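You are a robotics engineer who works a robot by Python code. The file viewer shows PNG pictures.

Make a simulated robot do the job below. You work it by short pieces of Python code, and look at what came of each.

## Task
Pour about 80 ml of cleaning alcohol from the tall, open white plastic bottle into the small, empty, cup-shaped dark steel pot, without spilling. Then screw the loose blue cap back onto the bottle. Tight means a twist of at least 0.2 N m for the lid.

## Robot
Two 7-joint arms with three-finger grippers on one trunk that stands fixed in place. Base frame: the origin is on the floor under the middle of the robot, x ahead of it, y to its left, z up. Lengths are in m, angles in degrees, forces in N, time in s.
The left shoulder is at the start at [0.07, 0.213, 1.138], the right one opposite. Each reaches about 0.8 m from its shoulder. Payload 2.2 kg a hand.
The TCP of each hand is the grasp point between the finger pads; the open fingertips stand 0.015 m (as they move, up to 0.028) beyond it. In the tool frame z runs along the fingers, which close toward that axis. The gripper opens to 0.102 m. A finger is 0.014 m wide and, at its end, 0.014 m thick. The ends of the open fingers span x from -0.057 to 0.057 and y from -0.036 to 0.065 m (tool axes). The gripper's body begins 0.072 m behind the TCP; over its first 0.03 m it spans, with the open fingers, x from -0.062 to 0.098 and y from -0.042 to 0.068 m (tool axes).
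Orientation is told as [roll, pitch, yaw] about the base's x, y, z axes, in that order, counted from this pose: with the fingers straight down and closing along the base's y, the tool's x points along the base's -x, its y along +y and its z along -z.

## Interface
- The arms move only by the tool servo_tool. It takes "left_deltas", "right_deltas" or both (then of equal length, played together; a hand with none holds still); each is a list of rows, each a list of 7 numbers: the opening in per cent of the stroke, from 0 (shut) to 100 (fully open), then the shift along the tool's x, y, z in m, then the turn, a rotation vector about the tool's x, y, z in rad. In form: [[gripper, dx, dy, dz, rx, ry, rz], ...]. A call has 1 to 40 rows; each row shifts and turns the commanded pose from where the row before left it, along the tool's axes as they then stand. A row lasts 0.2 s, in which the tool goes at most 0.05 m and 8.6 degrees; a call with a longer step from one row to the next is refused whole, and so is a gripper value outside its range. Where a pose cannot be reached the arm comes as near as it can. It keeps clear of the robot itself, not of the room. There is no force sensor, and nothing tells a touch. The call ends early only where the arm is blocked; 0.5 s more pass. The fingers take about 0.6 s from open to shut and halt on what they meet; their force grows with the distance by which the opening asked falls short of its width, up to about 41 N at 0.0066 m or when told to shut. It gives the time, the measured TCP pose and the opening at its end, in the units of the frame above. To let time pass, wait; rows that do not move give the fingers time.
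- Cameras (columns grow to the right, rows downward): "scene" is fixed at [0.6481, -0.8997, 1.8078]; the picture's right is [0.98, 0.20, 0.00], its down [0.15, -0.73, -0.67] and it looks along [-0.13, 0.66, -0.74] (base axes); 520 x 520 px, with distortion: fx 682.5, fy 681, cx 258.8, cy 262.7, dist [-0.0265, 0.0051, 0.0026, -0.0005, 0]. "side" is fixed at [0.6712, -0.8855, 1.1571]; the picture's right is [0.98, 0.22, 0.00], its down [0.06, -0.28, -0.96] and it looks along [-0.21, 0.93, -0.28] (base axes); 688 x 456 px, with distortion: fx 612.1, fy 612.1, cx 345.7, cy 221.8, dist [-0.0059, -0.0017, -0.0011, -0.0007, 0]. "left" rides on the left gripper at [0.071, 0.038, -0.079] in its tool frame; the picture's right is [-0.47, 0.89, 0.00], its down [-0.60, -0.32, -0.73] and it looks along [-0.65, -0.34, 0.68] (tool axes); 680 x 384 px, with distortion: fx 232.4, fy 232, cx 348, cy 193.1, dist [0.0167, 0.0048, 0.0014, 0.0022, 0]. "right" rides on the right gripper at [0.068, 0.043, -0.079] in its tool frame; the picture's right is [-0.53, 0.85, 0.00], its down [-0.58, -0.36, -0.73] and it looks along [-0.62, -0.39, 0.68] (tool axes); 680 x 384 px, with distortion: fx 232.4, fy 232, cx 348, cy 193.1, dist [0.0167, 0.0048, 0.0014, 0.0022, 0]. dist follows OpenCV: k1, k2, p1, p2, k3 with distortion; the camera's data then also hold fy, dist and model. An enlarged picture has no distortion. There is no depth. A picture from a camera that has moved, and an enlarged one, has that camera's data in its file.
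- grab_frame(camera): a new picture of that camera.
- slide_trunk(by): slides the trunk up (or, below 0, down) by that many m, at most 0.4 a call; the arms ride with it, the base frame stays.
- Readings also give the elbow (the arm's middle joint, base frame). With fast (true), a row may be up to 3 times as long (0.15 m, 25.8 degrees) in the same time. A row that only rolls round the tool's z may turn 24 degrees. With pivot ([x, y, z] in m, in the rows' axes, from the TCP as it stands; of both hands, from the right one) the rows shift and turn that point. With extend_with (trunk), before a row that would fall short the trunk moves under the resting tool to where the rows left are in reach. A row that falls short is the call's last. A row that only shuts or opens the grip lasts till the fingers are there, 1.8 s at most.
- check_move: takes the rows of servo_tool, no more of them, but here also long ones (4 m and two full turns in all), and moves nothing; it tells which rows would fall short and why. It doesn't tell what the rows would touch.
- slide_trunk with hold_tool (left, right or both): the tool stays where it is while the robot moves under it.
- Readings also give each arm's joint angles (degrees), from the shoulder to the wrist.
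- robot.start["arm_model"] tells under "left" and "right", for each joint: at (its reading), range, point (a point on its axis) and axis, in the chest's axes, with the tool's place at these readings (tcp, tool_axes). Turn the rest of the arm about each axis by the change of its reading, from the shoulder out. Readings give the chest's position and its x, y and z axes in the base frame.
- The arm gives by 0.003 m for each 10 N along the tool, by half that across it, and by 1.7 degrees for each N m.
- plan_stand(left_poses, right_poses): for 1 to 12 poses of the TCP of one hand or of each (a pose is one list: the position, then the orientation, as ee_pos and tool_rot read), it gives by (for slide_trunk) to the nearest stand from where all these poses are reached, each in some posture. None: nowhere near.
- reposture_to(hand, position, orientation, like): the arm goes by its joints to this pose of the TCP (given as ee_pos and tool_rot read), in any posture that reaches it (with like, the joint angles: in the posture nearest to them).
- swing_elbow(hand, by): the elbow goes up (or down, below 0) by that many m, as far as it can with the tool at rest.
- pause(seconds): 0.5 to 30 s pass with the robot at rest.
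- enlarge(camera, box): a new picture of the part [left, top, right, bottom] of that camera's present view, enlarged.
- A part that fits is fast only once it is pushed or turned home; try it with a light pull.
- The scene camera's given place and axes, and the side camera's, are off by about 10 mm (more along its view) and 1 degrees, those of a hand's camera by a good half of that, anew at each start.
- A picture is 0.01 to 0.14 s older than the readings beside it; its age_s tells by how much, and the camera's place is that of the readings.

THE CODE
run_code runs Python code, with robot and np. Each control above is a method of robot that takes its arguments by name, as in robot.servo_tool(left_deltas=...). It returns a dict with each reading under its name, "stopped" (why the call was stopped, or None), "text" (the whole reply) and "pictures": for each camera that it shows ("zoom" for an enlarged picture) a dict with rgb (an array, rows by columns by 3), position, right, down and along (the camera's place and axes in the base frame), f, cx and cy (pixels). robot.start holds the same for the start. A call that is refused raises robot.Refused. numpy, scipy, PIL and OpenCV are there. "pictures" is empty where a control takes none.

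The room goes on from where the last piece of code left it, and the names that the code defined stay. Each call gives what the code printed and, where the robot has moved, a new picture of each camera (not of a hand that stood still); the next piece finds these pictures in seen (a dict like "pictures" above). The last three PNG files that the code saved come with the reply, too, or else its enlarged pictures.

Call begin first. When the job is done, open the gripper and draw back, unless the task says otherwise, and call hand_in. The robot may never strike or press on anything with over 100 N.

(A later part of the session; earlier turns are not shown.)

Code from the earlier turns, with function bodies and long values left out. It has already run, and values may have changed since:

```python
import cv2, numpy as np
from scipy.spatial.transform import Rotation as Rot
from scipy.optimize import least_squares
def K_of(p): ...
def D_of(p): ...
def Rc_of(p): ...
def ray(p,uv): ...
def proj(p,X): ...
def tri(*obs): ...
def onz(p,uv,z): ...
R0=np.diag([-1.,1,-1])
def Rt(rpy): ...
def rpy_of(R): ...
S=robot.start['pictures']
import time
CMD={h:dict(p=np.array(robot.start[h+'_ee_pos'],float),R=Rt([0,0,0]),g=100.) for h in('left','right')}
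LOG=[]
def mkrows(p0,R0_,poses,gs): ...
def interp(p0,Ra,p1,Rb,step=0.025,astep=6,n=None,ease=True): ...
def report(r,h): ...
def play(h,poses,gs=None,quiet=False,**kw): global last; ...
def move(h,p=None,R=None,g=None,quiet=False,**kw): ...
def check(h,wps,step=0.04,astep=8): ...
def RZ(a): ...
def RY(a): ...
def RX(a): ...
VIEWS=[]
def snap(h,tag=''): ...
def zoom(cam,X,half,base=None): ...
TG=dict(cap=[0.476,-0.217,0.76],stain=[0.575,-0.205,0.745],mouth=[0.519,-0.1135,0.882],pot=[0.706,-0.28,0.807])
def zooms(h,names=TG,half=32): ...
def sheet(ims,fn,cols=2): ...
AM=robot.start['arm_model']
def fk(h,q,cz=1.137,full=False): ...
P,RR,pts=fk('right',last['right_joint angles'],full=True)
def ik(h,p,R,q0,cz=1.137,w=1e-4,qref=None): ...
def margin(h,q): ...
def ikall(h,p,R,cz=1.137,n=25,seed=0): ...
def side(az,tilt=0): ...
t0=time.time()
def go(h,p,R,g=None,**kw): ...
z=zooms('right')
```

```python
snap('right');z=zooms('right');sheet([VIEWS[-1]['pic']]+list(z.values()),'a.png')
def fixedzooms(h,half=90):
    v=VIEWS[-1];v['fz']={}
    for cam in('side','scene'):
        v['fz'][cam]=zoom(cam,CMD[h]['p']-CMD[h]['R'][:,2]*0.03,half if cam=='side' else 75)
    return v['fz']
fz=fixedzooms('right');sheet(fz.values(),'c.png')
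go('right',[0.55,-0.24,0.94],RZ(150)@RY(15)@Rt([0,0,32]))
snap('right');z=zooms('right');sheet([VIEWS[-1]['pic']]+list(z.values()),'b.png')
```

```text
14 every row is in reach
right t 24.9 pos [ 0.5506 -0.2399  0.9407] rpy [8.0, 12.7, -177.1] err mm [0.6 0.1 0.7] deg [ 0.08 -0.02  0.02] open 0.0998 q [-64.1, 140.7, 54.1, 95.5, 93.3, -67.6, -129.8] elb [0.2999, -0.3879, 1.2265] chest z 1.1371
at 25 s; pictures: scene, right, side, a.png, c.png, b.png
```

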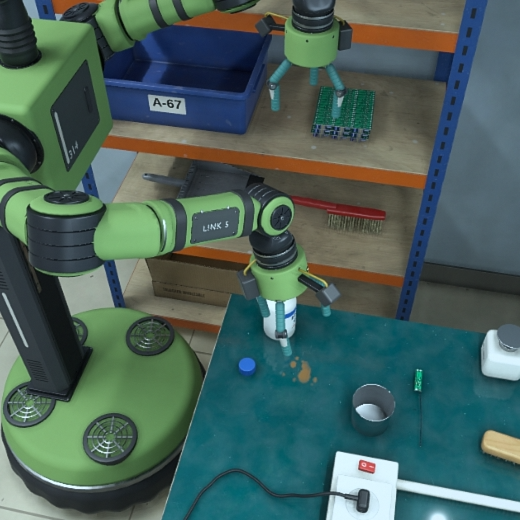

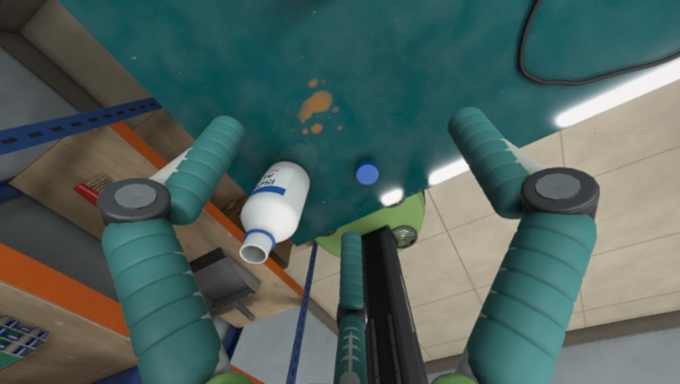

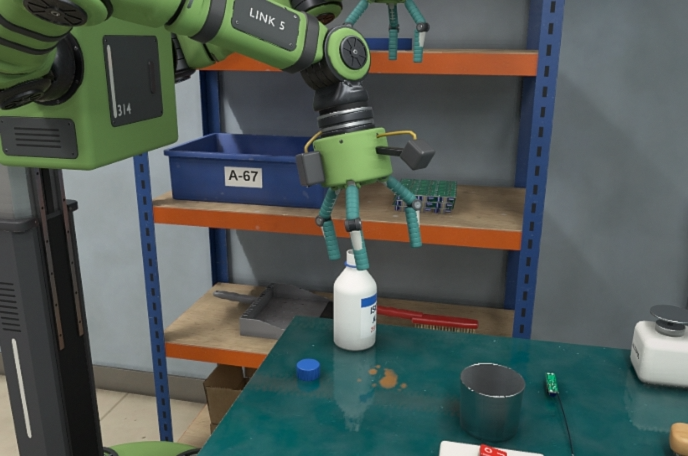

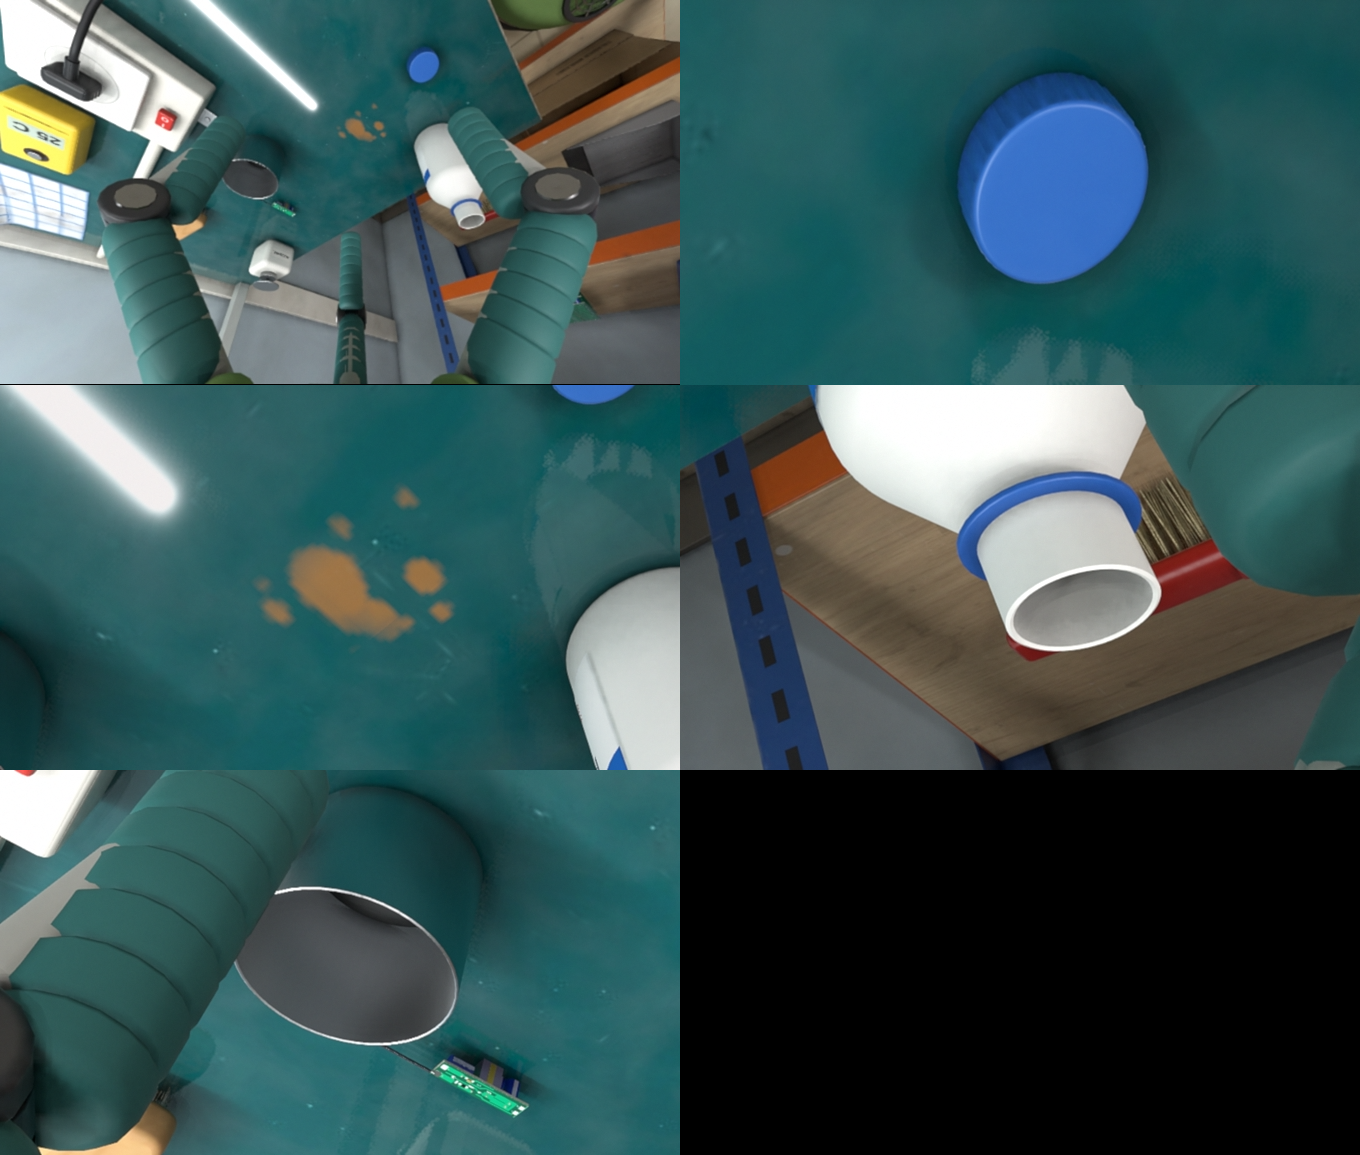

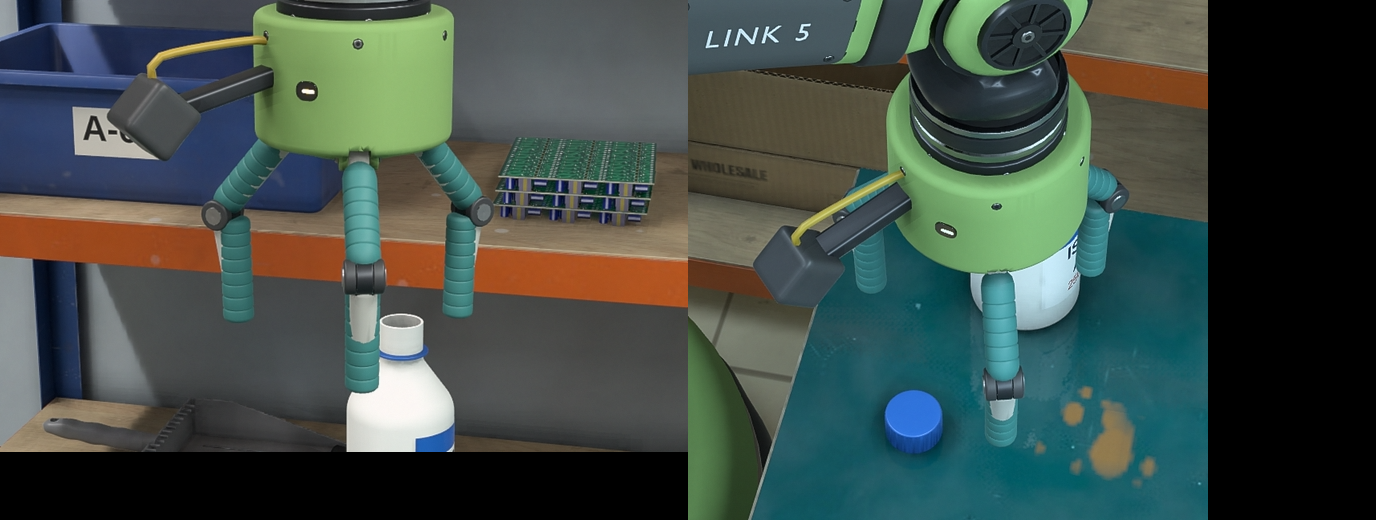

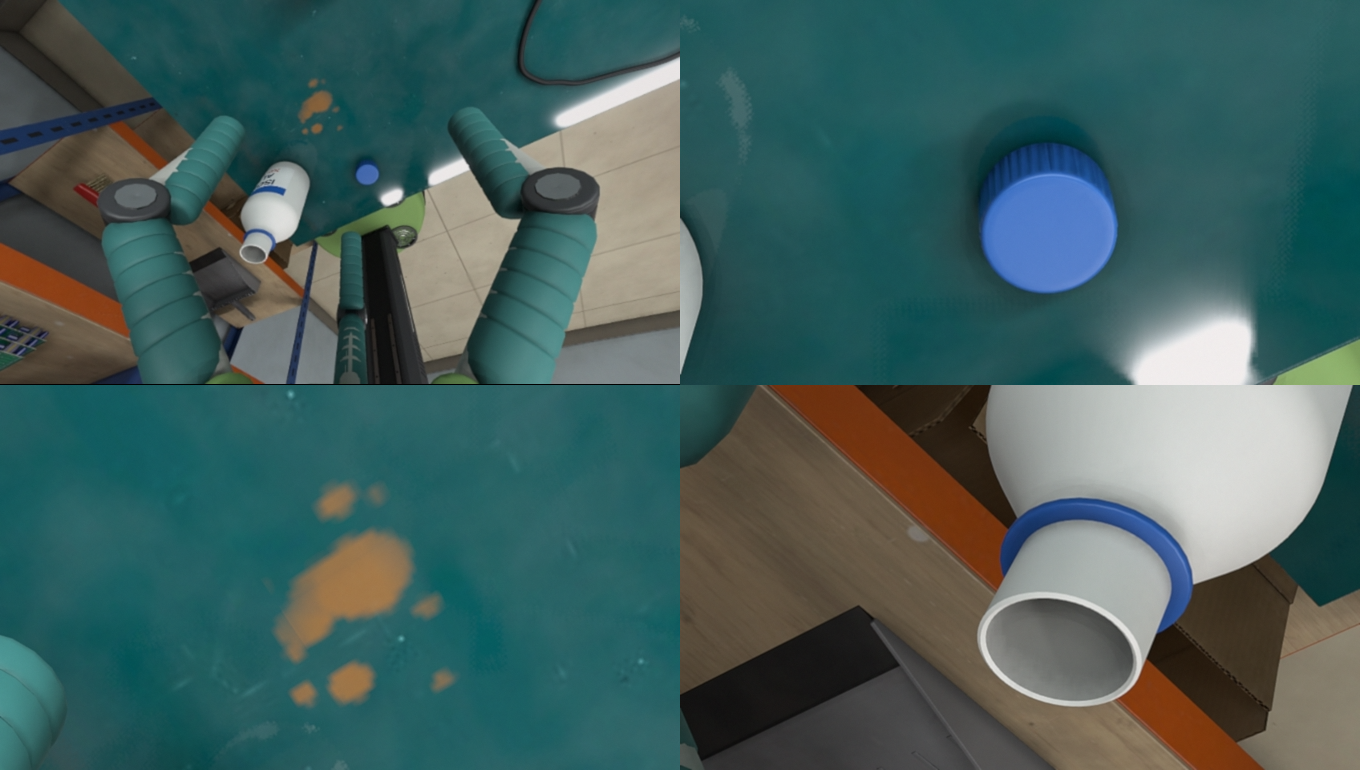

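```python
for v in VIEWS:
    p=v['pic'];print(v['R'].T@(p['position']-v['p']),np.round(np.degrees(Rot.from_matrix(v['R'].T@Rc_of(p)).as_rotvec()),2), (np.array(v['read']['right_ee_pos'])-v['p'])*1000)
FIX={}
for cam in('side','scene'):
    base=robot.grab_frame(camera=cam)['pictures'][cam]
    FIX[cam]=dict(h=cam,pic=base,z={n:zoom(cam,TG[n],44,base) for n in TG})
sheet(list(FIX['side']['z'].values())+list(FIX['scene']['z'].values()),'a.png',cols=4)
def blobs(p):
    a=p['rgb'].astype(float);s=cv2.GaussianBlur(a[...,0]-a[...,2],(0,0),1.2)
    m=(s>0).astype(np.uint8);n,lab,st,ce=cv2.connectedComponentsWithStats(m)
    out=[]
    for i in range(1,n):
        x,y,w,h,A=st[i]
        if A>25 and x>0 and y>0 and x+w<a.shape[1] and y+h<a.shape[0]: out.append((ce[i],A))
    return out
for v in VIEWS+list(FIX.values()):
    z=v['z']['stain'];print(v['h'],[(np.round(onz(z,c,.745)[:2],4).tolist(),int(A)) for c,A in blobs(z)])
```

```text
[ 0.0662  0.0424 -0.0785] [-27.09 -49.48 114.04] [ 2.8  0.9 -0.4]
[ 0.0691  0.0395 -0.0791] [-27.76 -49.49 114.07] [ 1.9 -1.   0.3]
[ 0.0672  0.0438 -0.0782] [-27.24 -49.65 114.3 ] [1.9 0.7 0.6]
[ 0.066   0.0414 -0.0801] [-27.58 -49.46 114.15] [ 1.   0.8 -0.1]
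[ 0.0698  0.0414 -0.078 ] [-27.33 -49.69 114.01] [0.6 0.1 0.7]
right [([0.5035, -0.1015], 30), ([0.5432, -0.2168], 76), ([0.5567, -0.1915], 692), ([0.5615, -0.1766], 199), ([0.5642, -0.2242], 102), ([0.5806, -0.2054], 3594), ([0.6018, -0.2172], 250)]
right [([0.5609, -0.2181], 214), ([0.5397, -0.2105], 182), ([0.5775, -0.2002], 6246), ([0.5986, -0.2111], 485), ([0.5534, -0.1851], 1049), ([0.558, -0.17], 274)]
right [([0.5584, -0.1814], 474), ([0.5538, -0.1963], 1506), ([0.5777, -0.2091], 7400), ([0.5401, -0.2217], 201), ([0.5614, -0.2292], 204)]
right [([0.5412, -0.2102], 196), ([0.5625, -0.2179], 208), ([0.5791, -0.1997], 5887), ([0.555, -0.1848], 1066), ([0.6004, -0.2108], 436), ([0.5596, -0.1696], 278)]
right [([0.5919, -0.2152], 839), ([0.5711, -0.204], 9311), ([0.5544, -0.2223], 276), ([0.547, -0.1896], 1375), ([0.5333, -0.2147], 207), ([0.5515, -0.1747], 397)]
side [([0.5535, -0.1759], 299), ([0.5724, -0.2043], 6455), ([0.5492, -0.1903], 1038), ([0.5361, -0.2144], 173), ([0.5926, -0.2149], 557), ([0.5566, -0.2218], 213), ([0.5888, -0.2253], 34)]
scene [([0.5737, -0.1762], 243), ([0.5926, -0.2053], 6097), ([0.5691, -0.1909], 981), ([0.5554, -0.2158], 100), ([0.6133, -0.2161], 403), ([0.5762, -0.2231], 105)]
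at 25 s; pictures: none, as the robot has not moved
```

```python
from scipy.ndimage import map_coordinates
BL=np.array([[0.5535,-0.1895],[0.558,-0.1745],[0.540,-0.2148],[0.561,-0.2222],[0.5985,-0.2155]])
BIG=np.array([0.5775,-0.204])
def blobobs(z):
    b=blobs(z);big=max(b,key=lambda t:t[1]);off=onz(z,big[0],.745)[:2]-BIG;out={}
    for c,A in b:
        X=onz(z,c,.745)[:2]-off;d=np.linalg.norm(BL-X,axis=1)
        if d.min()<0.004: out[int(d.argmin())]=c
    return out
def circ(c,r,n=48,ax=None):
    t=np.linspace(0,2*np.pi,n,endpoint=False)
    return np.array(c)+r*np.stack([np.cos(t),np.sin(t),0*t],1)
def ridge(z,pts,w=8,thr=12):
    g=cv2.GaussianBlur(z['rgb'].astype(float).min(2),(0,0),0.8);out=[]
    n=len(pts)
    for i in range(n):
        t=pts[(i+1)%n]-pts[i-1];t/=np.linalg.norm(t);nn=np.array([t[1],-t[0]])
        s=np.arange(-w-6,w+6.01,0.25);P=pts[i]+s[:,None]*nn
        if P.min()<1 or P[:,0].max()>g.shape[1]-2 or P[:,1].max()>g.shape[0]-2: continue
        v=map_coordinates(g,[P[:,1],P[:,0]],order=1)
        sc=v[24:-24]-np.maximum(v[4:-44],v[44:-4]);k=sc.argmax()
        if sc[k]>thr:
            k+=24;seg=v[k-20:k+21];lv=(seg.max()+max(seg[0],seg[-1]))/2;ww=np.clip(seg-lv,0,None)
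            out.append(pts[i]+nn*(s[k-20:k+21]@ww/ww.sum()))
    return np.array(out)
def ell(cx,cy,a,b,ang,n=60):
    t=np.linspace(0,2*np.pi,n,endpoint=False);c,s=np.cos(np.radians(ang)),np.sin(np.radians(ang))
    return np.stack([cx+a*np.cos(t)*c-b*np.sin(t)*s,cy+a*np.cos(t)*s+b*np.sin(t)*c],1)
def refit(z,pts,w=10,thr=8):
    for ww in(w,5,3):
        q=ridge(z,pts,ww,thr)
        (cx,cy),(a,b),ang=cv2.fitEllipse(q.astype(np.float32));pts=ell(cx,cy,a/2,b/2,ang)
    return q
ALL=VIEWS+list(FIX.values())
init={(0,'mouth'):(357,194),(1,'mouth'):(390,231),(3,'mouth'):(403,222),(4,'mouth'):(380,264),(2,'pot'):(335,196),(3,'pot'):(346,196),(0,'pot'):(331,194)}
OBJ=dict(mouth=[0.519,-0.1135,0.882,0.0113],pot=[0.706,-0.28,0.807,0.035])
ims=[]
for i,v in enumerate(ALL):
    v['blob']=blobobs(v['z']['stain']);v['rim']={}
for (i,n),c in init.items():
    z=ALL[i]['z'][n];X=onz(z,c,OBJ[n][2]);pts=proj(z,circ(X,OBJ[n][3],60))
    if n=='pot' and i==0: q=ridge(z,pts,6,25);q=q[q[:,0]<372]
    else: q=refit(z,pts)
    ALL[i]['rim'][n]=q;im=z['rgb'].copy()
    for a in q: cv2.circle(im,tuple(np.round(a).astype(int)),1,(255,0,0),-1)
    ims.append(im)
sheet(ims,'b.png',cols=3)
sheet(list(FIX['side']['z'].values())+list(FIX['scene']['z'].values()),'a.png',cols=2)
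```

```text
at 25 s; pictures: none, as the robot has not moved
```

View /workdir/runs/start0/b.png

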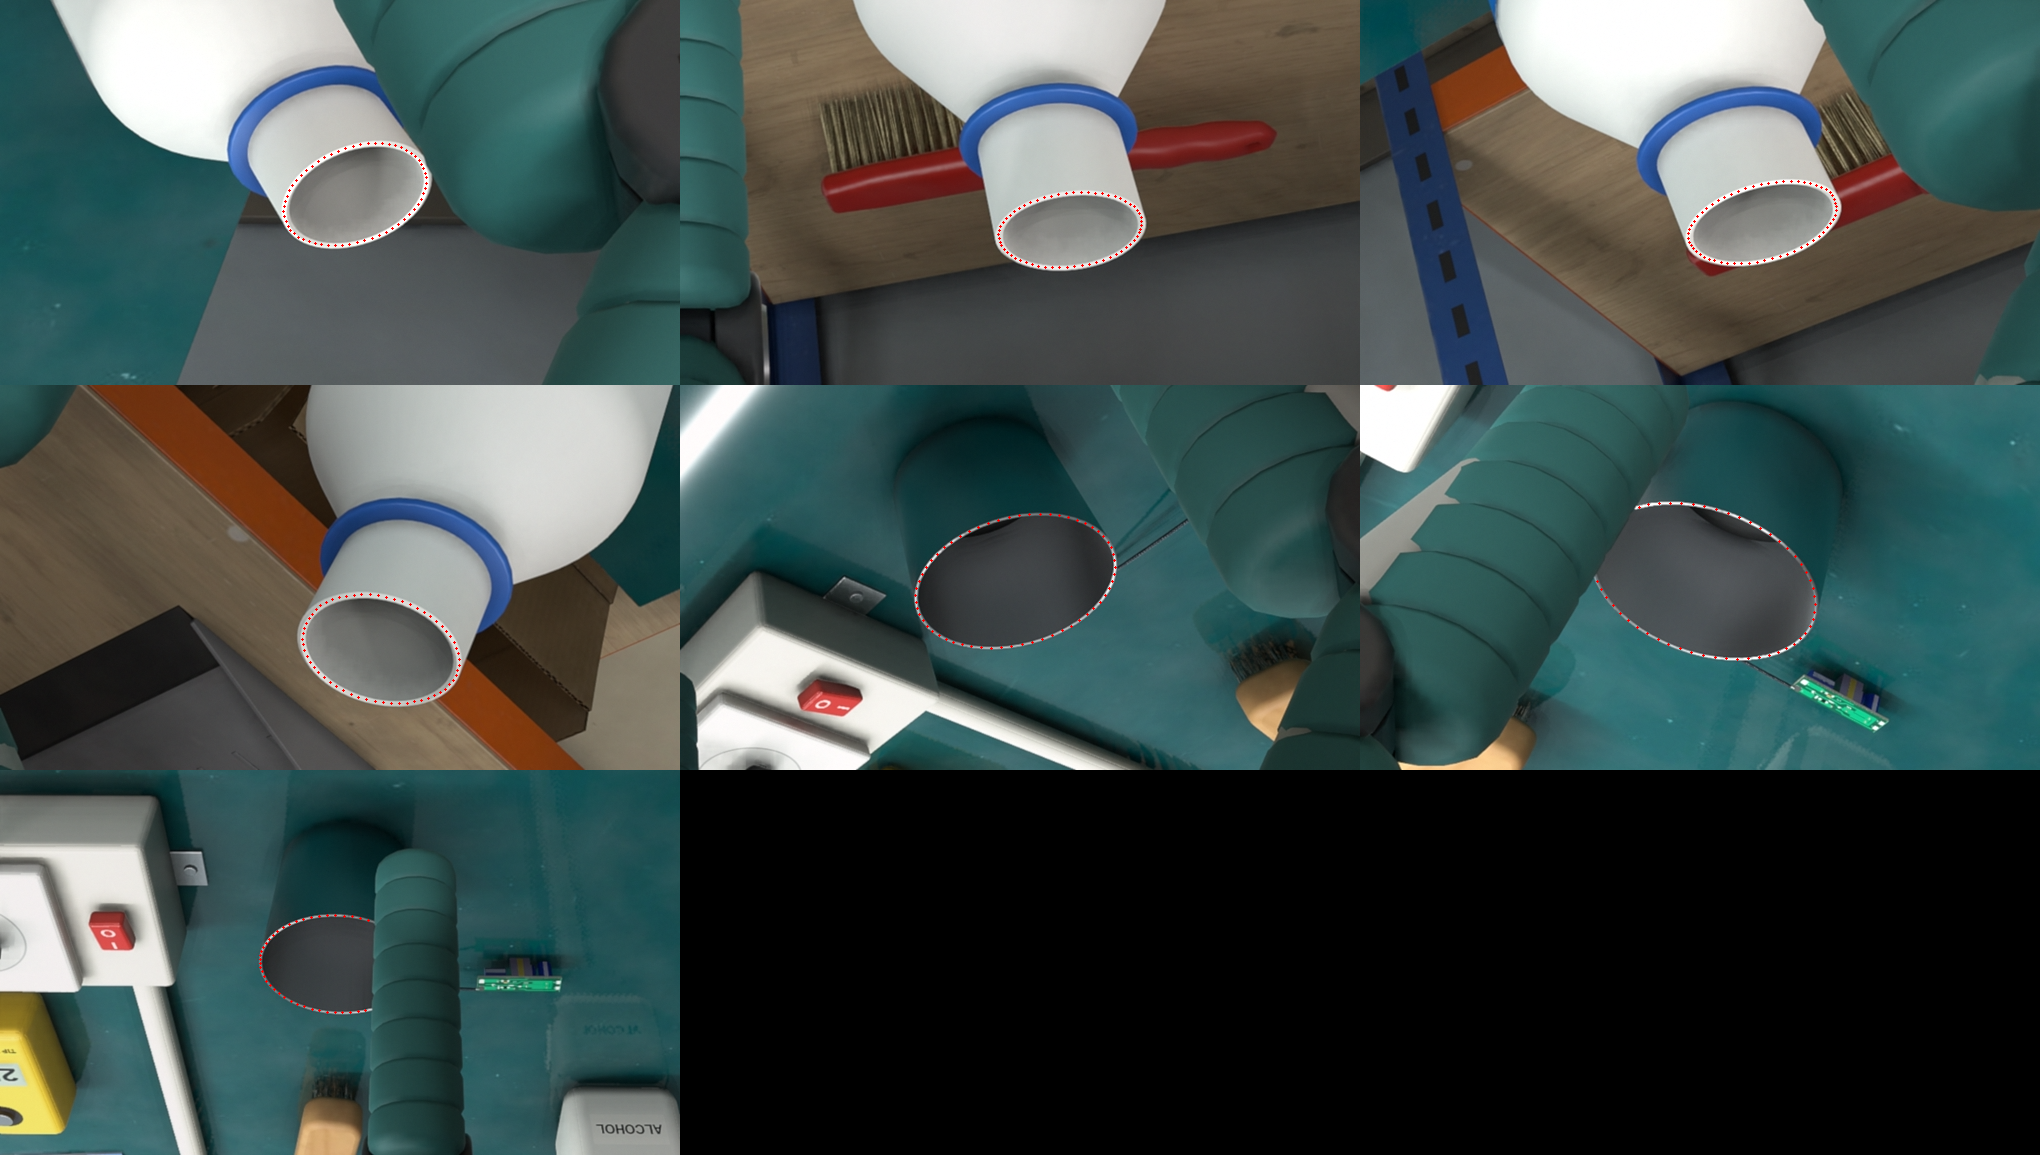

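View /workdir/runs/start0/a.png

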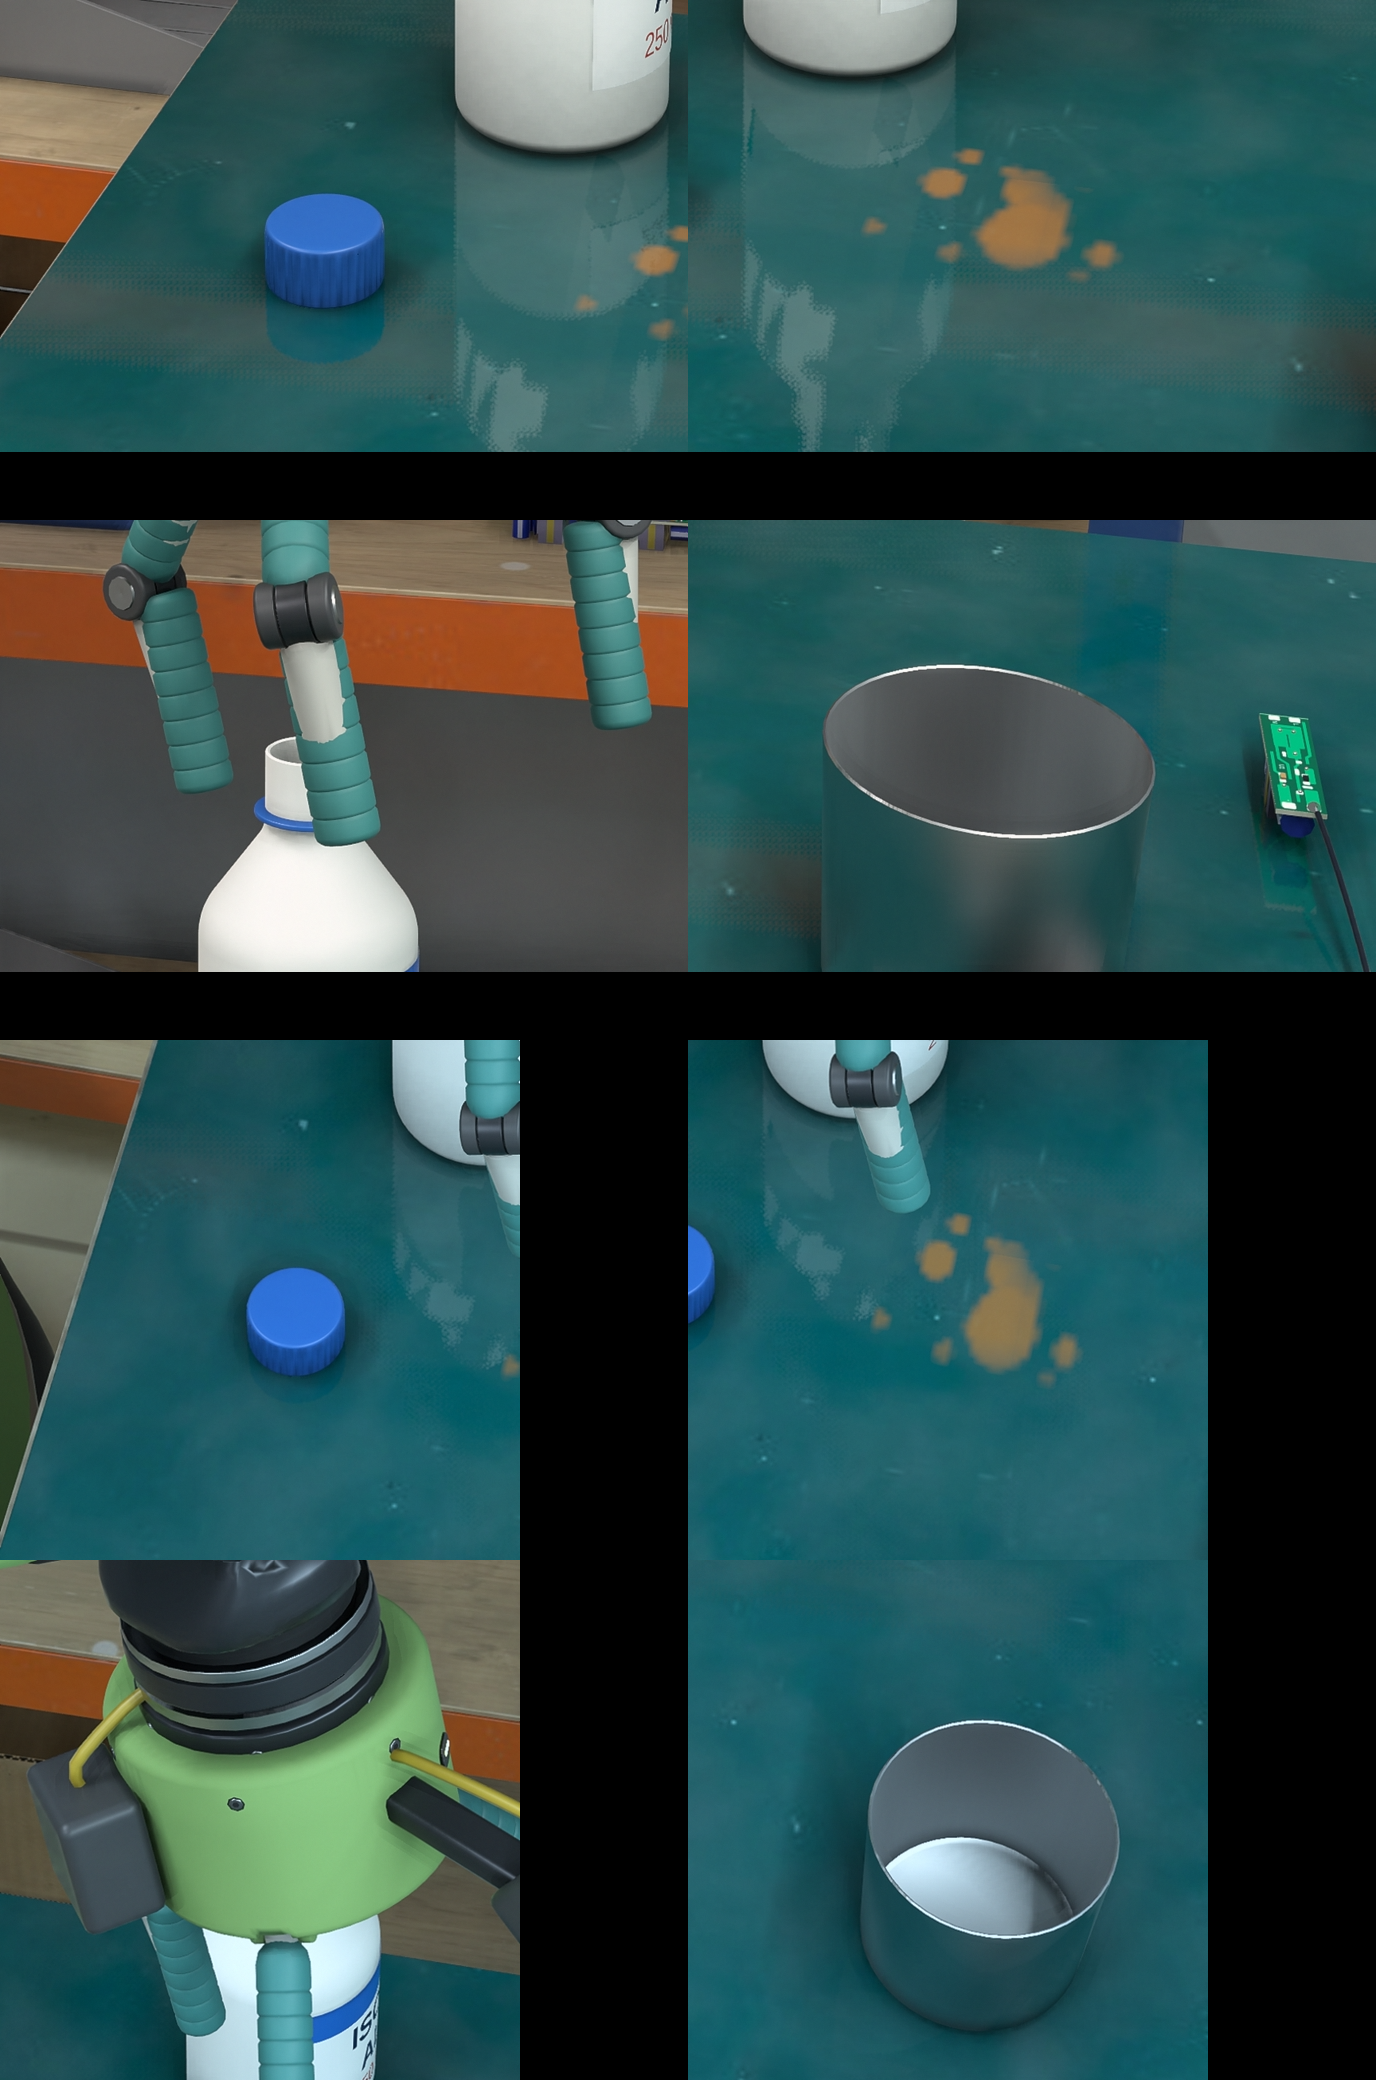

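```python
errs=np.array([np.array(l[3]['right_ee_pos'])-l[1] for l in LOG if l[0]=='right']);OFF=errs.mean(0);print('off',OFF,errs.std(0))
for v in VIEWS: v['p']=v['p']+OFF
CMD['right']['p']=CMD['right']['p']+OFF
LOG=[(l[0],l[1]+OFF,l[2],l[3]) for l in LOG]
NOM=dict(right=(np.array([0.068,0.043,-0.079]),Rot.from_rotvec(np.radians([-27.4,-49.55,114.1])).as_matrix()),
         left=(np.array([0.071,0.038,-0.079]),R0.T@Rc_of(S['left'])))
def withpose(z,pos,R):
    d=dict(z);d['position']=pos;d['right'],d['down'],d['along']=R[:,0],R[:,1],R[:,2];return d
def campose(v,m,e=np.zeros(6)):
    t0,Rm=NOM[v['h']];Rw=Rot.from_rotvec(e[3:]).as_matrix()@v['R']
    return v['p']+e[:3]+Rw@(t0+m[:3]),Rw@Rm@Rot.from_rotvec(m[3:]).as_matrix()
def dirs(z,uv):
    uv=np.atleast_2d(np.array(uv,float))
    n=cv2.undistortPoints(uv[:,None,:],K_of(z),D_of(z))[:,0];return np.c_[n,np.ones(len(n))]
def hitz(pos,R,d,zz):
    w=d@R.T;return pos+w*((zz-pos[2])/w[:,2])[:,None]
def resid(v,pos,R,W):
    out=[]
    for k,c in v['blob'].items():
        X=hitz(pos,R,dirs(v['z']['stain'],c),W['zt'])[0];out+=list((X[:2]-W['bl'][k])/0.0003)
    for n,q in v['rim'].items():
        X=hitz(pos,R,dirs(v['z'][n],q),W[n][2]);out+=list((np.linalg.norm(X[:,:2]-W[n][:2],axis=1)-W[n][3])/(0.0004 if n=='mouth' else 0.0006))
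    return out
def unpackW(x): return dict(zt=x[0],bl=x[1:11].reshape(5,2),mouth=x[11:15],pot=x[15:19])
def f(x):
    W=unpackW(x);m=x[19:25];out=list(m[:3]/0.005)+list(m[3:]/0.012)
    for i,v in enumerate(VIEWS):
        e=x[25+6*i:31+6*i];out+=list(e[:3]/0.0004)+list(e[3:]/0.0015);out+=resid(v,*campose(v,m,e),W)
    return np.array(out)
x0=np.r_[0.745,BL.ravel(),OBJ['mouth'],OBJ['pot'],np.zeros(6+6*len(VIEWS))]
s=least_squares(f,x0,x_scale=0.001);W=unpackW(s.x);MOUNT={'right':s.x[19:25]}
sd=np.sqrt(np.diag(np.linalg.inv(s.jac.T@s.jac)))
print('cost',s.cost,len(s.fun));print(W);print('mount',MOUNT['right'][:3],np.degrees(MOUNT['right'][3:]));print('sd',sd[[0,11,12,13,14,15,16,17,18,19,20,21]]*1000,np.degrees(sd[22:25]))
print(s.x[25:].reshape(-1,6)*[1000,1000,1000,57.3,57.3,57.3])
def SG(az,tilt,roll=0): return side(az,tilt)@RZ(-120+roll)
q=np.array([45,46,-98,105,125,53,-3.])
for name,p,R in [('free',[0.44,-0.25,0.98],SG(0,40)),('look',[0.50,-0.18,0.96],SG(0,40)),('pre',[0.43,-0.1135,0.81],SG(0,8)),('grasp',[0.519,-0.1135,0.80],SG(0,8)),('pour0',[0.70,-0.20,0.85],SG(0,0)),('pour',[0.70,-0.18,0.85],SG(0,0,95)),('top',[0.519,-0.1135,0.88],Rt([0,0,0]))]:
    q,e=ik('right',np.array(p),R,q);print(name,np.round(q),round(e,4),fk('right',q,full=True)[2][3])
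```

```text
off [0.0016 0.0003 0.0002] [0.0008 0.0007 0.0004]
cost 9.510919512596562 473
{'zt': np.float64(0.7487645522068035), 'bl': array([[ 0.5513, -0.1929],
       [ 0.5559, -0.1782],
       [ 0.5379, -0.2178],
       [ 0.5587, -0.2253],
       [ 0.5958, -0.2184]]), 'mouth': array([ 0.5107, -0.1168,  0.8879,  0.0115]), 'pot': array([ 0.7022, -0.2815,  0.8083,  0.035 ])}
mount [0.002  0.0025 0.0016] [ 0.0885 -0.3943 -0.1046]
sd [3.2134 0.6927 0.7471 2.7216 0.0767 1.4201 1.0685 2.9562 0.2458 0.8289 0.9032 2.4501] [0.0959 0.217  0.2551]
[[-0.0368  0.1553 -0.2653 -0.0468  0.0118  0.0999]
 [ 0.1492 -0.5199 -0.0259 -0.0249  0.0469 -0.0532]
 [ 0.1586 -0.1335  0.0543 -0.0137 -0.0234 -0.0484]
 [-0.2029  0.224   0.2462  0.0479  0.0214 -0.0125]
 [-0.0683  0.274  -0.0093  0.0466 -0.0161  0.0251]]
free [-20. 147. -11. 144. 164.  31.  39.] 0.2146 [ 0.1832 -0.3819  1.3618]
look [-41. 147.   8. 136. 164.  44.  38.] 0.3357 [ 0.2587 -0.3742  1.311 ]
pre [-66. 147.  17. 137. 164.  54.  25.] 0.8436 [ 0.3165 -0.3703  1.2168]
grasp [-66. 147.  21. 122. 164.  39.  27.] 0.9139 [ 0.3171 -0.3688  1.2177]
pour0 [-66. 147.  24.  96. 163.  27.  31.] 0.9317 [ 0.3176 -0.3677  1.2185]
pour [-66. 147.  26.  97. 164.  26. 124.] 0.9877 [ 0.3178 -0.3671  1.219 ]
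top [-66. 147.  48. 102. 104. -45.  59.] 0.3133 [ 0.3195 -0.3595  1.2273]
at 25 s; pictures: none, as the robot has not moved
```

```python
def chain(h,seq,q,cz=1.137):
    for name,p,R in seq:
        q,e=ik(h,np.array(p),R,q,cz);P,RR,pts=fk(h,q,cz,True);print(name,np.round(q),round(e,4),'elb',pts[3],'wr',pts[5])
    return q
q0=np.array([45,46,-98,105,125,53,-3.])
chain('right',[('grasp',[0.511,-0.117,0.80],SG(10,8)),('pre',[0.42,-0.133,0.81],SG(10,8)),('pre up',[0.44,-0.133,0.90],SG(10,20)),('look',[0.50,-0.17,0.96],SG(10,40)),('free',[0.55,-0.3,1.0],SG(10,45))],q0)
chain('right',[('grasp',[0.511,-0.117,0.80],SG(10,8)),('pour0',[0.70,-0.20,0.85],SG(0,8)),('pour',[0.70,-0.18,0.85],SG(0,8,95))],q0)
chain('right',[('grasp',[0.511,-0.117,0.80],SG(10,8)),('look',[0.50,-0.17,0.96],SG(10,40)),('top',[0.511,-0.117,0.89],SG(10,89.9)),('cap',[0.47,-0.22,0.77],SG(10,89.9))],q0)
```

```text
grasp [ 39.  42. -93. 107. 130.  65. -11.] 0.0 elb [ 0.2224 -0.3943  0.9478] wr [ 0.3028 -0.1537  0.8297]
pre [ 31.  50. -97. 122. 121.  74. -13.] 0.0 elb [ 0.1803 -0.4248  0.9503] wr [ 0.2118 -0.1697  0.8397]
pre up [ 45.  55. -88. 142. 156.  78. -33.] 0.0 elb [ 0.2091 -0.4444  0.9991] wr [ 0.2424 -0.1678  0.973 ]
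look [ 115.   57. -147.  137.  164.   54.    2.] 0.3735 elb [ 0.2419 -0.4569  1.1908] wr [ 0.311  -0.2394  1.0288]
free [ 126.   78. -147.  119.  164.   19.   -7.] 0.512 elb [ 0.147  -0.5052  1.1626] wr [ 0.3647 -0.3669  1.054 ]
grasp [ 39.  42. -93. 107. 130.  65. -11.] 0.0 elb [ 0.2224 -0.3943  0.9478] wr [ 0.3028 -0.1537  0.8297]
pour0 [ 55.  35. -85.  76. 145.  45.  -9.] 0.0 elb [ 0.2883 -0.3621  0.9888] wr [ 0.4886 -0.2     0.8797]
pour [ 34.  23. -45.  76. 141.  33.  56.] 0.0 elb [ 0.2446 -0.3135  0.9106] wr [ 0.4886 -0.18    0.8798]
grasp [ 39.  42. -93. 107. 130.  65. -11.] 0.0 elb [ 0.2224 -0.3943  0.9478] wr [ 0.3028 -0.1537  0.8297]
look [ 115.   57. -147.  137.  164.   54.    2.] 0.3735 elb [ 0.2419 -0.4569  1.1908] wr [ 0.311  -0.2394  1.0288]
top [ 121.   12. -147.   90.  133.  -49.   95.] 0.0 elb [ 0.3376 -0.2592  1.2714] wr [ 0.5106 -0.117   1.1035]
cap [ 106.   31. -147.   97.  103.  -41.  103.] 0.0 elb [ 0.3336 -0.3535  1.1884] wr [ 0.4696 -0.22    0.9835]
at 25 s; pictures: none, as the robot has not moved
```

```python
TG['mouth']=W['mouth'][:3].tolist();TG['pot']=W['pot'][:3].tolist();TG['cap']=[0.47,-0.22,0.763]
Rv=RZ(150)@RY(18)@Rt([0,0,32]);t=NOM['right'][0]+MOUNT['right'][:3]
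pv=np.array([W['mouth'][0],W['mouth'][1],1.05])-Rv@t;print(pv)
go('right',pv,Rv)
snap('right');z=zooms('right');sheet([VIEWS[-1]['pic']]+list(z.values()),'a.png')
```

```text
[ 0.4634 -0.0878  0.9506]
5 right hand would fall short: row 4, 5 (row 4: joint 1, 2 at its end (1 is at the shoulder); short by 0.037 m and 1.0 degrees; another posture of the arm reaches the last pose; with extend_with the robot looks for a place from which the rows are in reach)
Traceback (most recent call last):
  File "code14", line 5, in <module>
    go('right',pv,Rv)
    ~~^^^^^^^^^^^^^^^
  File "code7", line 4, in go
    if 'every row is in reach' not in r['text']: raise RuntimeError('reach')
                                                 ^^^^^^^^^^^^^^^^^^^^^^^^^^^
RuntimeError: reach
at 25 s; pictures: scene, side
```

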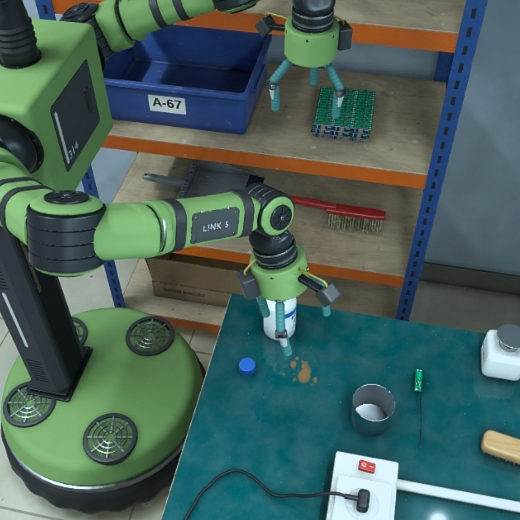

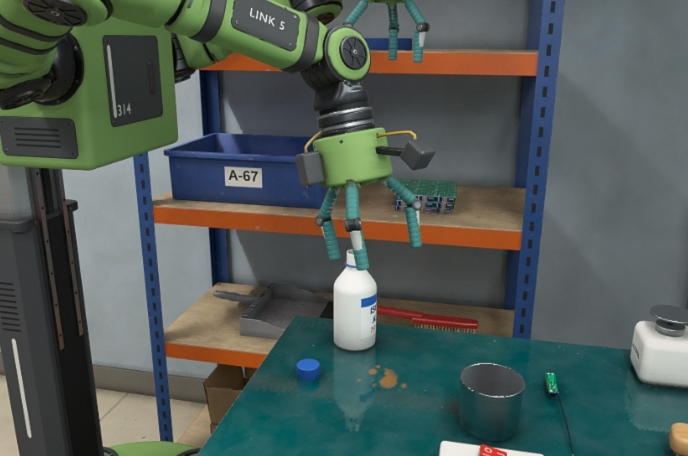

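```python
go('right',[0.50,-0.38,1.05],Rt([0,0,110]))
pf=np.array([0.58,-0.38,1.05]);Rf=SG(10,5)
q=chain('right',[('free',pf,Rf)],np.array([40,60,-70,105,140,50,-20.]))
def repost(h,p,R,like):
    global last
    r=robot.reposture_to(hand=h,position=list(map(float,p)),orientation=list(map(float,rpy_of(R))),like=list(map(float,like)))
    CMD[h]['p'],CMD[h]['R']=np.array(p,float),R.copy();last=r;report(r,h);return r
print(rpy_of(Rf))
```

```text
10 every row is in reach
right t 29.1 pos [ 0.5001 -0.3812  1.0507] rpy [0.0, -0.2, 110.2] err mm [ 0.1 -1.2  0.7] deg [0.19 0.07 0.2 ] open 0.0998 q [-49.1, 125.5, 51.4, 81.0, 112.9, -90.4, -91.3] elb [0.2293, -0.4469, 1.2508] chest z 1.1395  
free [ 50.  86. -62. 113. 158.  17. -13.] 0.0 elb [ 0.1125 -0.5127  1.1193] wr [ 0.3705 -0.4169  1.0686]
[ 84.2314 -29.8742 -77.1193]
at 29 s; pictures: scene, right, side
```

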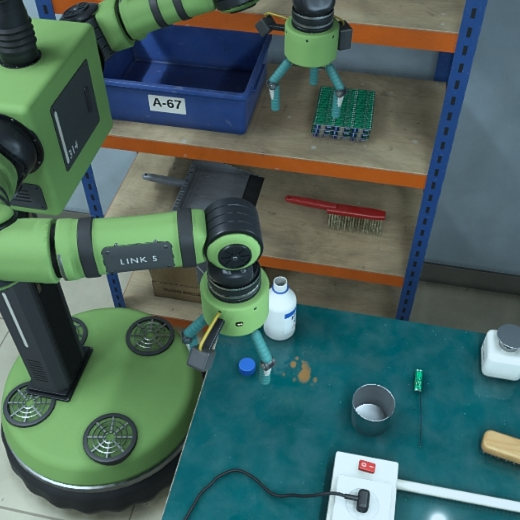

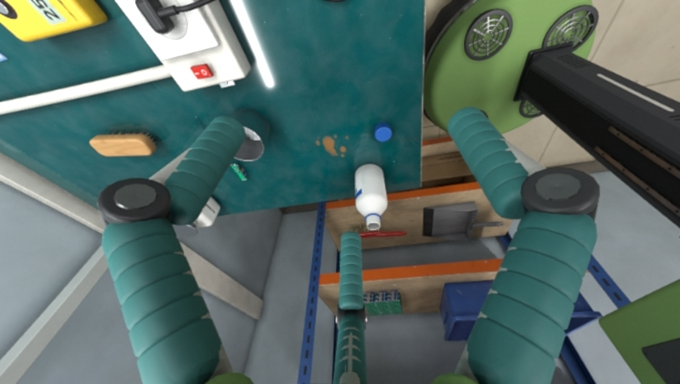

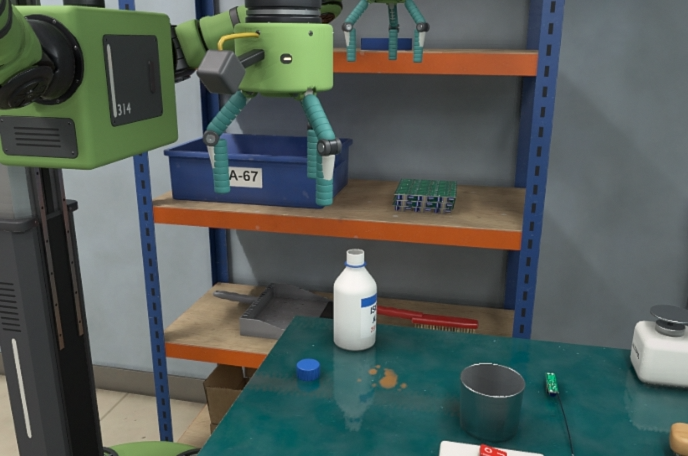

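```python
TG['body']=[0.511,-0.117,0.82]
for cam in('side','scene'):
    base=robot.grab_frame(camera=cam)['pictures'][cam]
    FIX[cam]['z']['mouth']=zoom(cam,TG['mouth'],44,base)
    FIX[cam]['z']['body']=zoom(cam,TG['body'],62,base)
snap('right');z=zooms('right',['cap','stain','mouth'])
pf=np.array([0.60,-0.33,1.02]);Rf=SG(-5,0)
q=chain('right',[('free',pf,Rf)],np.array([30,45,-55,105,140,50,-20.]))
repost('right',pf,Rf,q)
sheet([FIX['side']['z']['mouth'],FIX['side']['z']['body'],FIX['scene']['z']['mouth'],FIX['scene']['z']['body']],'a.png')
```

```text
free [ 37.  67. -51. 117. 157.  48. -28.] 0.0 elb [ 0.1668 -0.4828  1.0381] wr [ 0.3873 -0.3114  1.02  ]
right t 32.7 pos [ 0.5988 -0.3287  1.0196] rpy [89.8, -30.1, -95.0] err mm [-1.2  1.3 -0.4] deg [-0.08  0.18 -0.1 ] open 0.0998 q [36.3, 66.9, -49.7, 117.2, 157.8, 48.5, -28.8] elb [0.1685, -0.4795, 1.0362] chest z 1.136
at 33 s; pictures: scene, right, side, a.png
```

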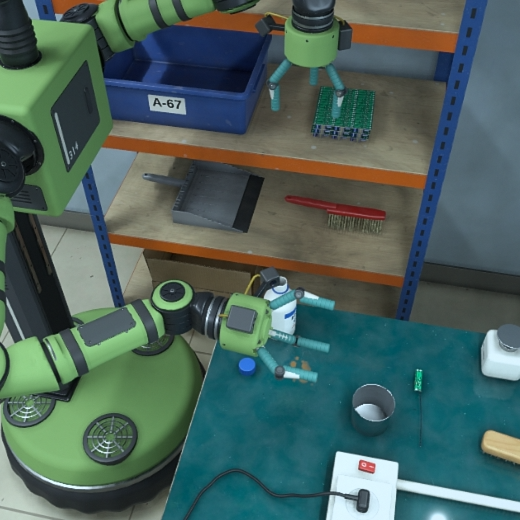

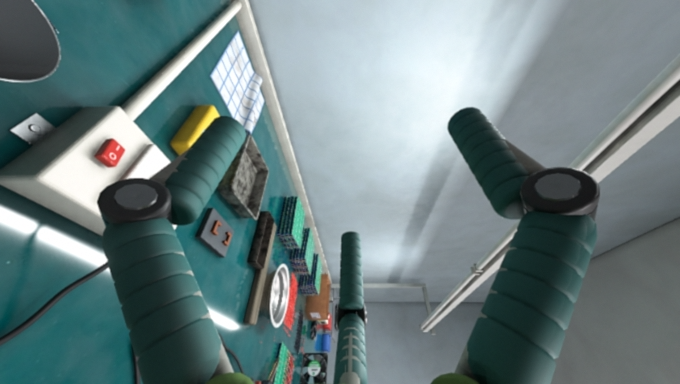

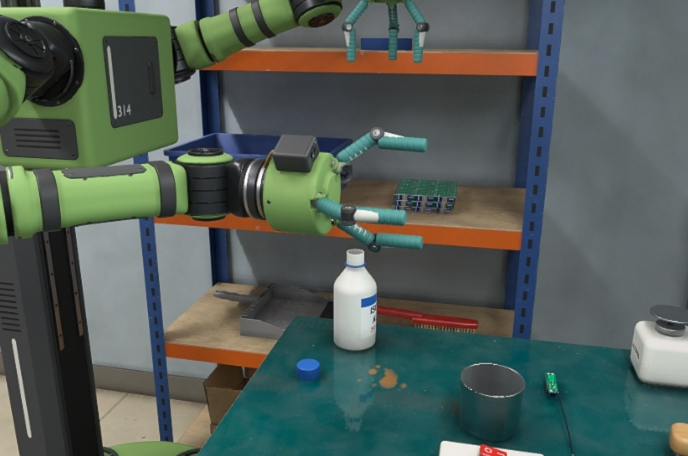

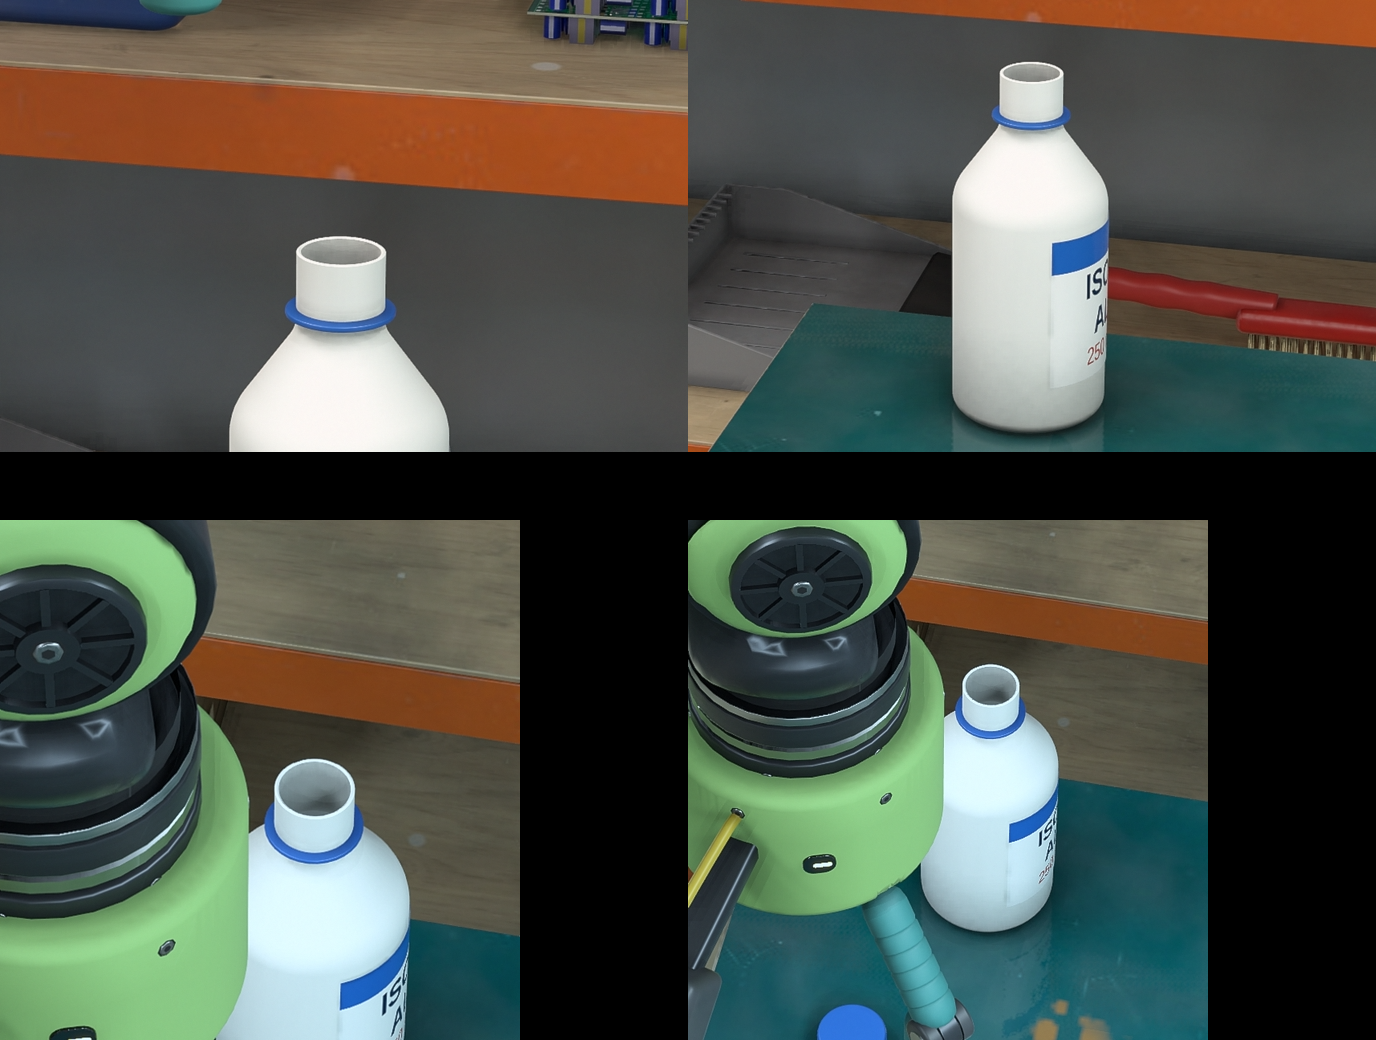

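```python
go('right',[0.50,-0.26,0.95],SG(5,0,90))
go('right',[0.45,-0.22,0.90],SG(10,0,90))
snap('right');z=zooms('right');sheet([VIEWS[-1]['pic']]+list(z.values()),'a.png')
go('right',[0.42,-0.16,0.86],SG(15,5,0))
snap('right');z=zooms('right');sheet([VIEWS[-1]['pic']]+list(z.values()),'b.png')
```

```text
12 every row is in reach
right t 37.9 pos [ 0.4997 -0.261   0.9494] rpy [90.0, 60.0, -85.1] err mm [-0.3 -1.  -0.6] deg [-0.  -0.  -0.1] open 0.0998 q [-5.3, 59.2, -25.3, 130.8, 136.7, 41.8, 60.7] elb [0.0815, -0.4665, 0.9752] chest z 1.1377  
3 every row is in reach
right t 39.4 pos [ 0.449  -0.2204  0.8998] rpy [90.1, 60.0, -79.9] err mm [-1.  -0.4 -0.2] deg [ 0.01 -0.05  0.01] open 0.0998 q [-16.6, 53.2, -27.2, 130.7, 117.2, 37.4, 68.1] elb [0.041, -0.4481, 0.9454] chest z 1.1377  
12 every row is in reach
right t 44.4 pos [ 0.4212 -0.1601  0.8594] rpy [84.4, -29.8, -71.9] err mm [ 1.2 -0.1 -0.6] deg [ 0.12 -0.12  0.3 ] open 0.0998 q [-4.6, 54.8, -50.5, 130.1, 115.9, 45.8, -22.7] elb [0.0717, -0.4473, 0.9444] chest z 1.1377
at 44 s; pictures: scene, right, side, a.png, b.png
```

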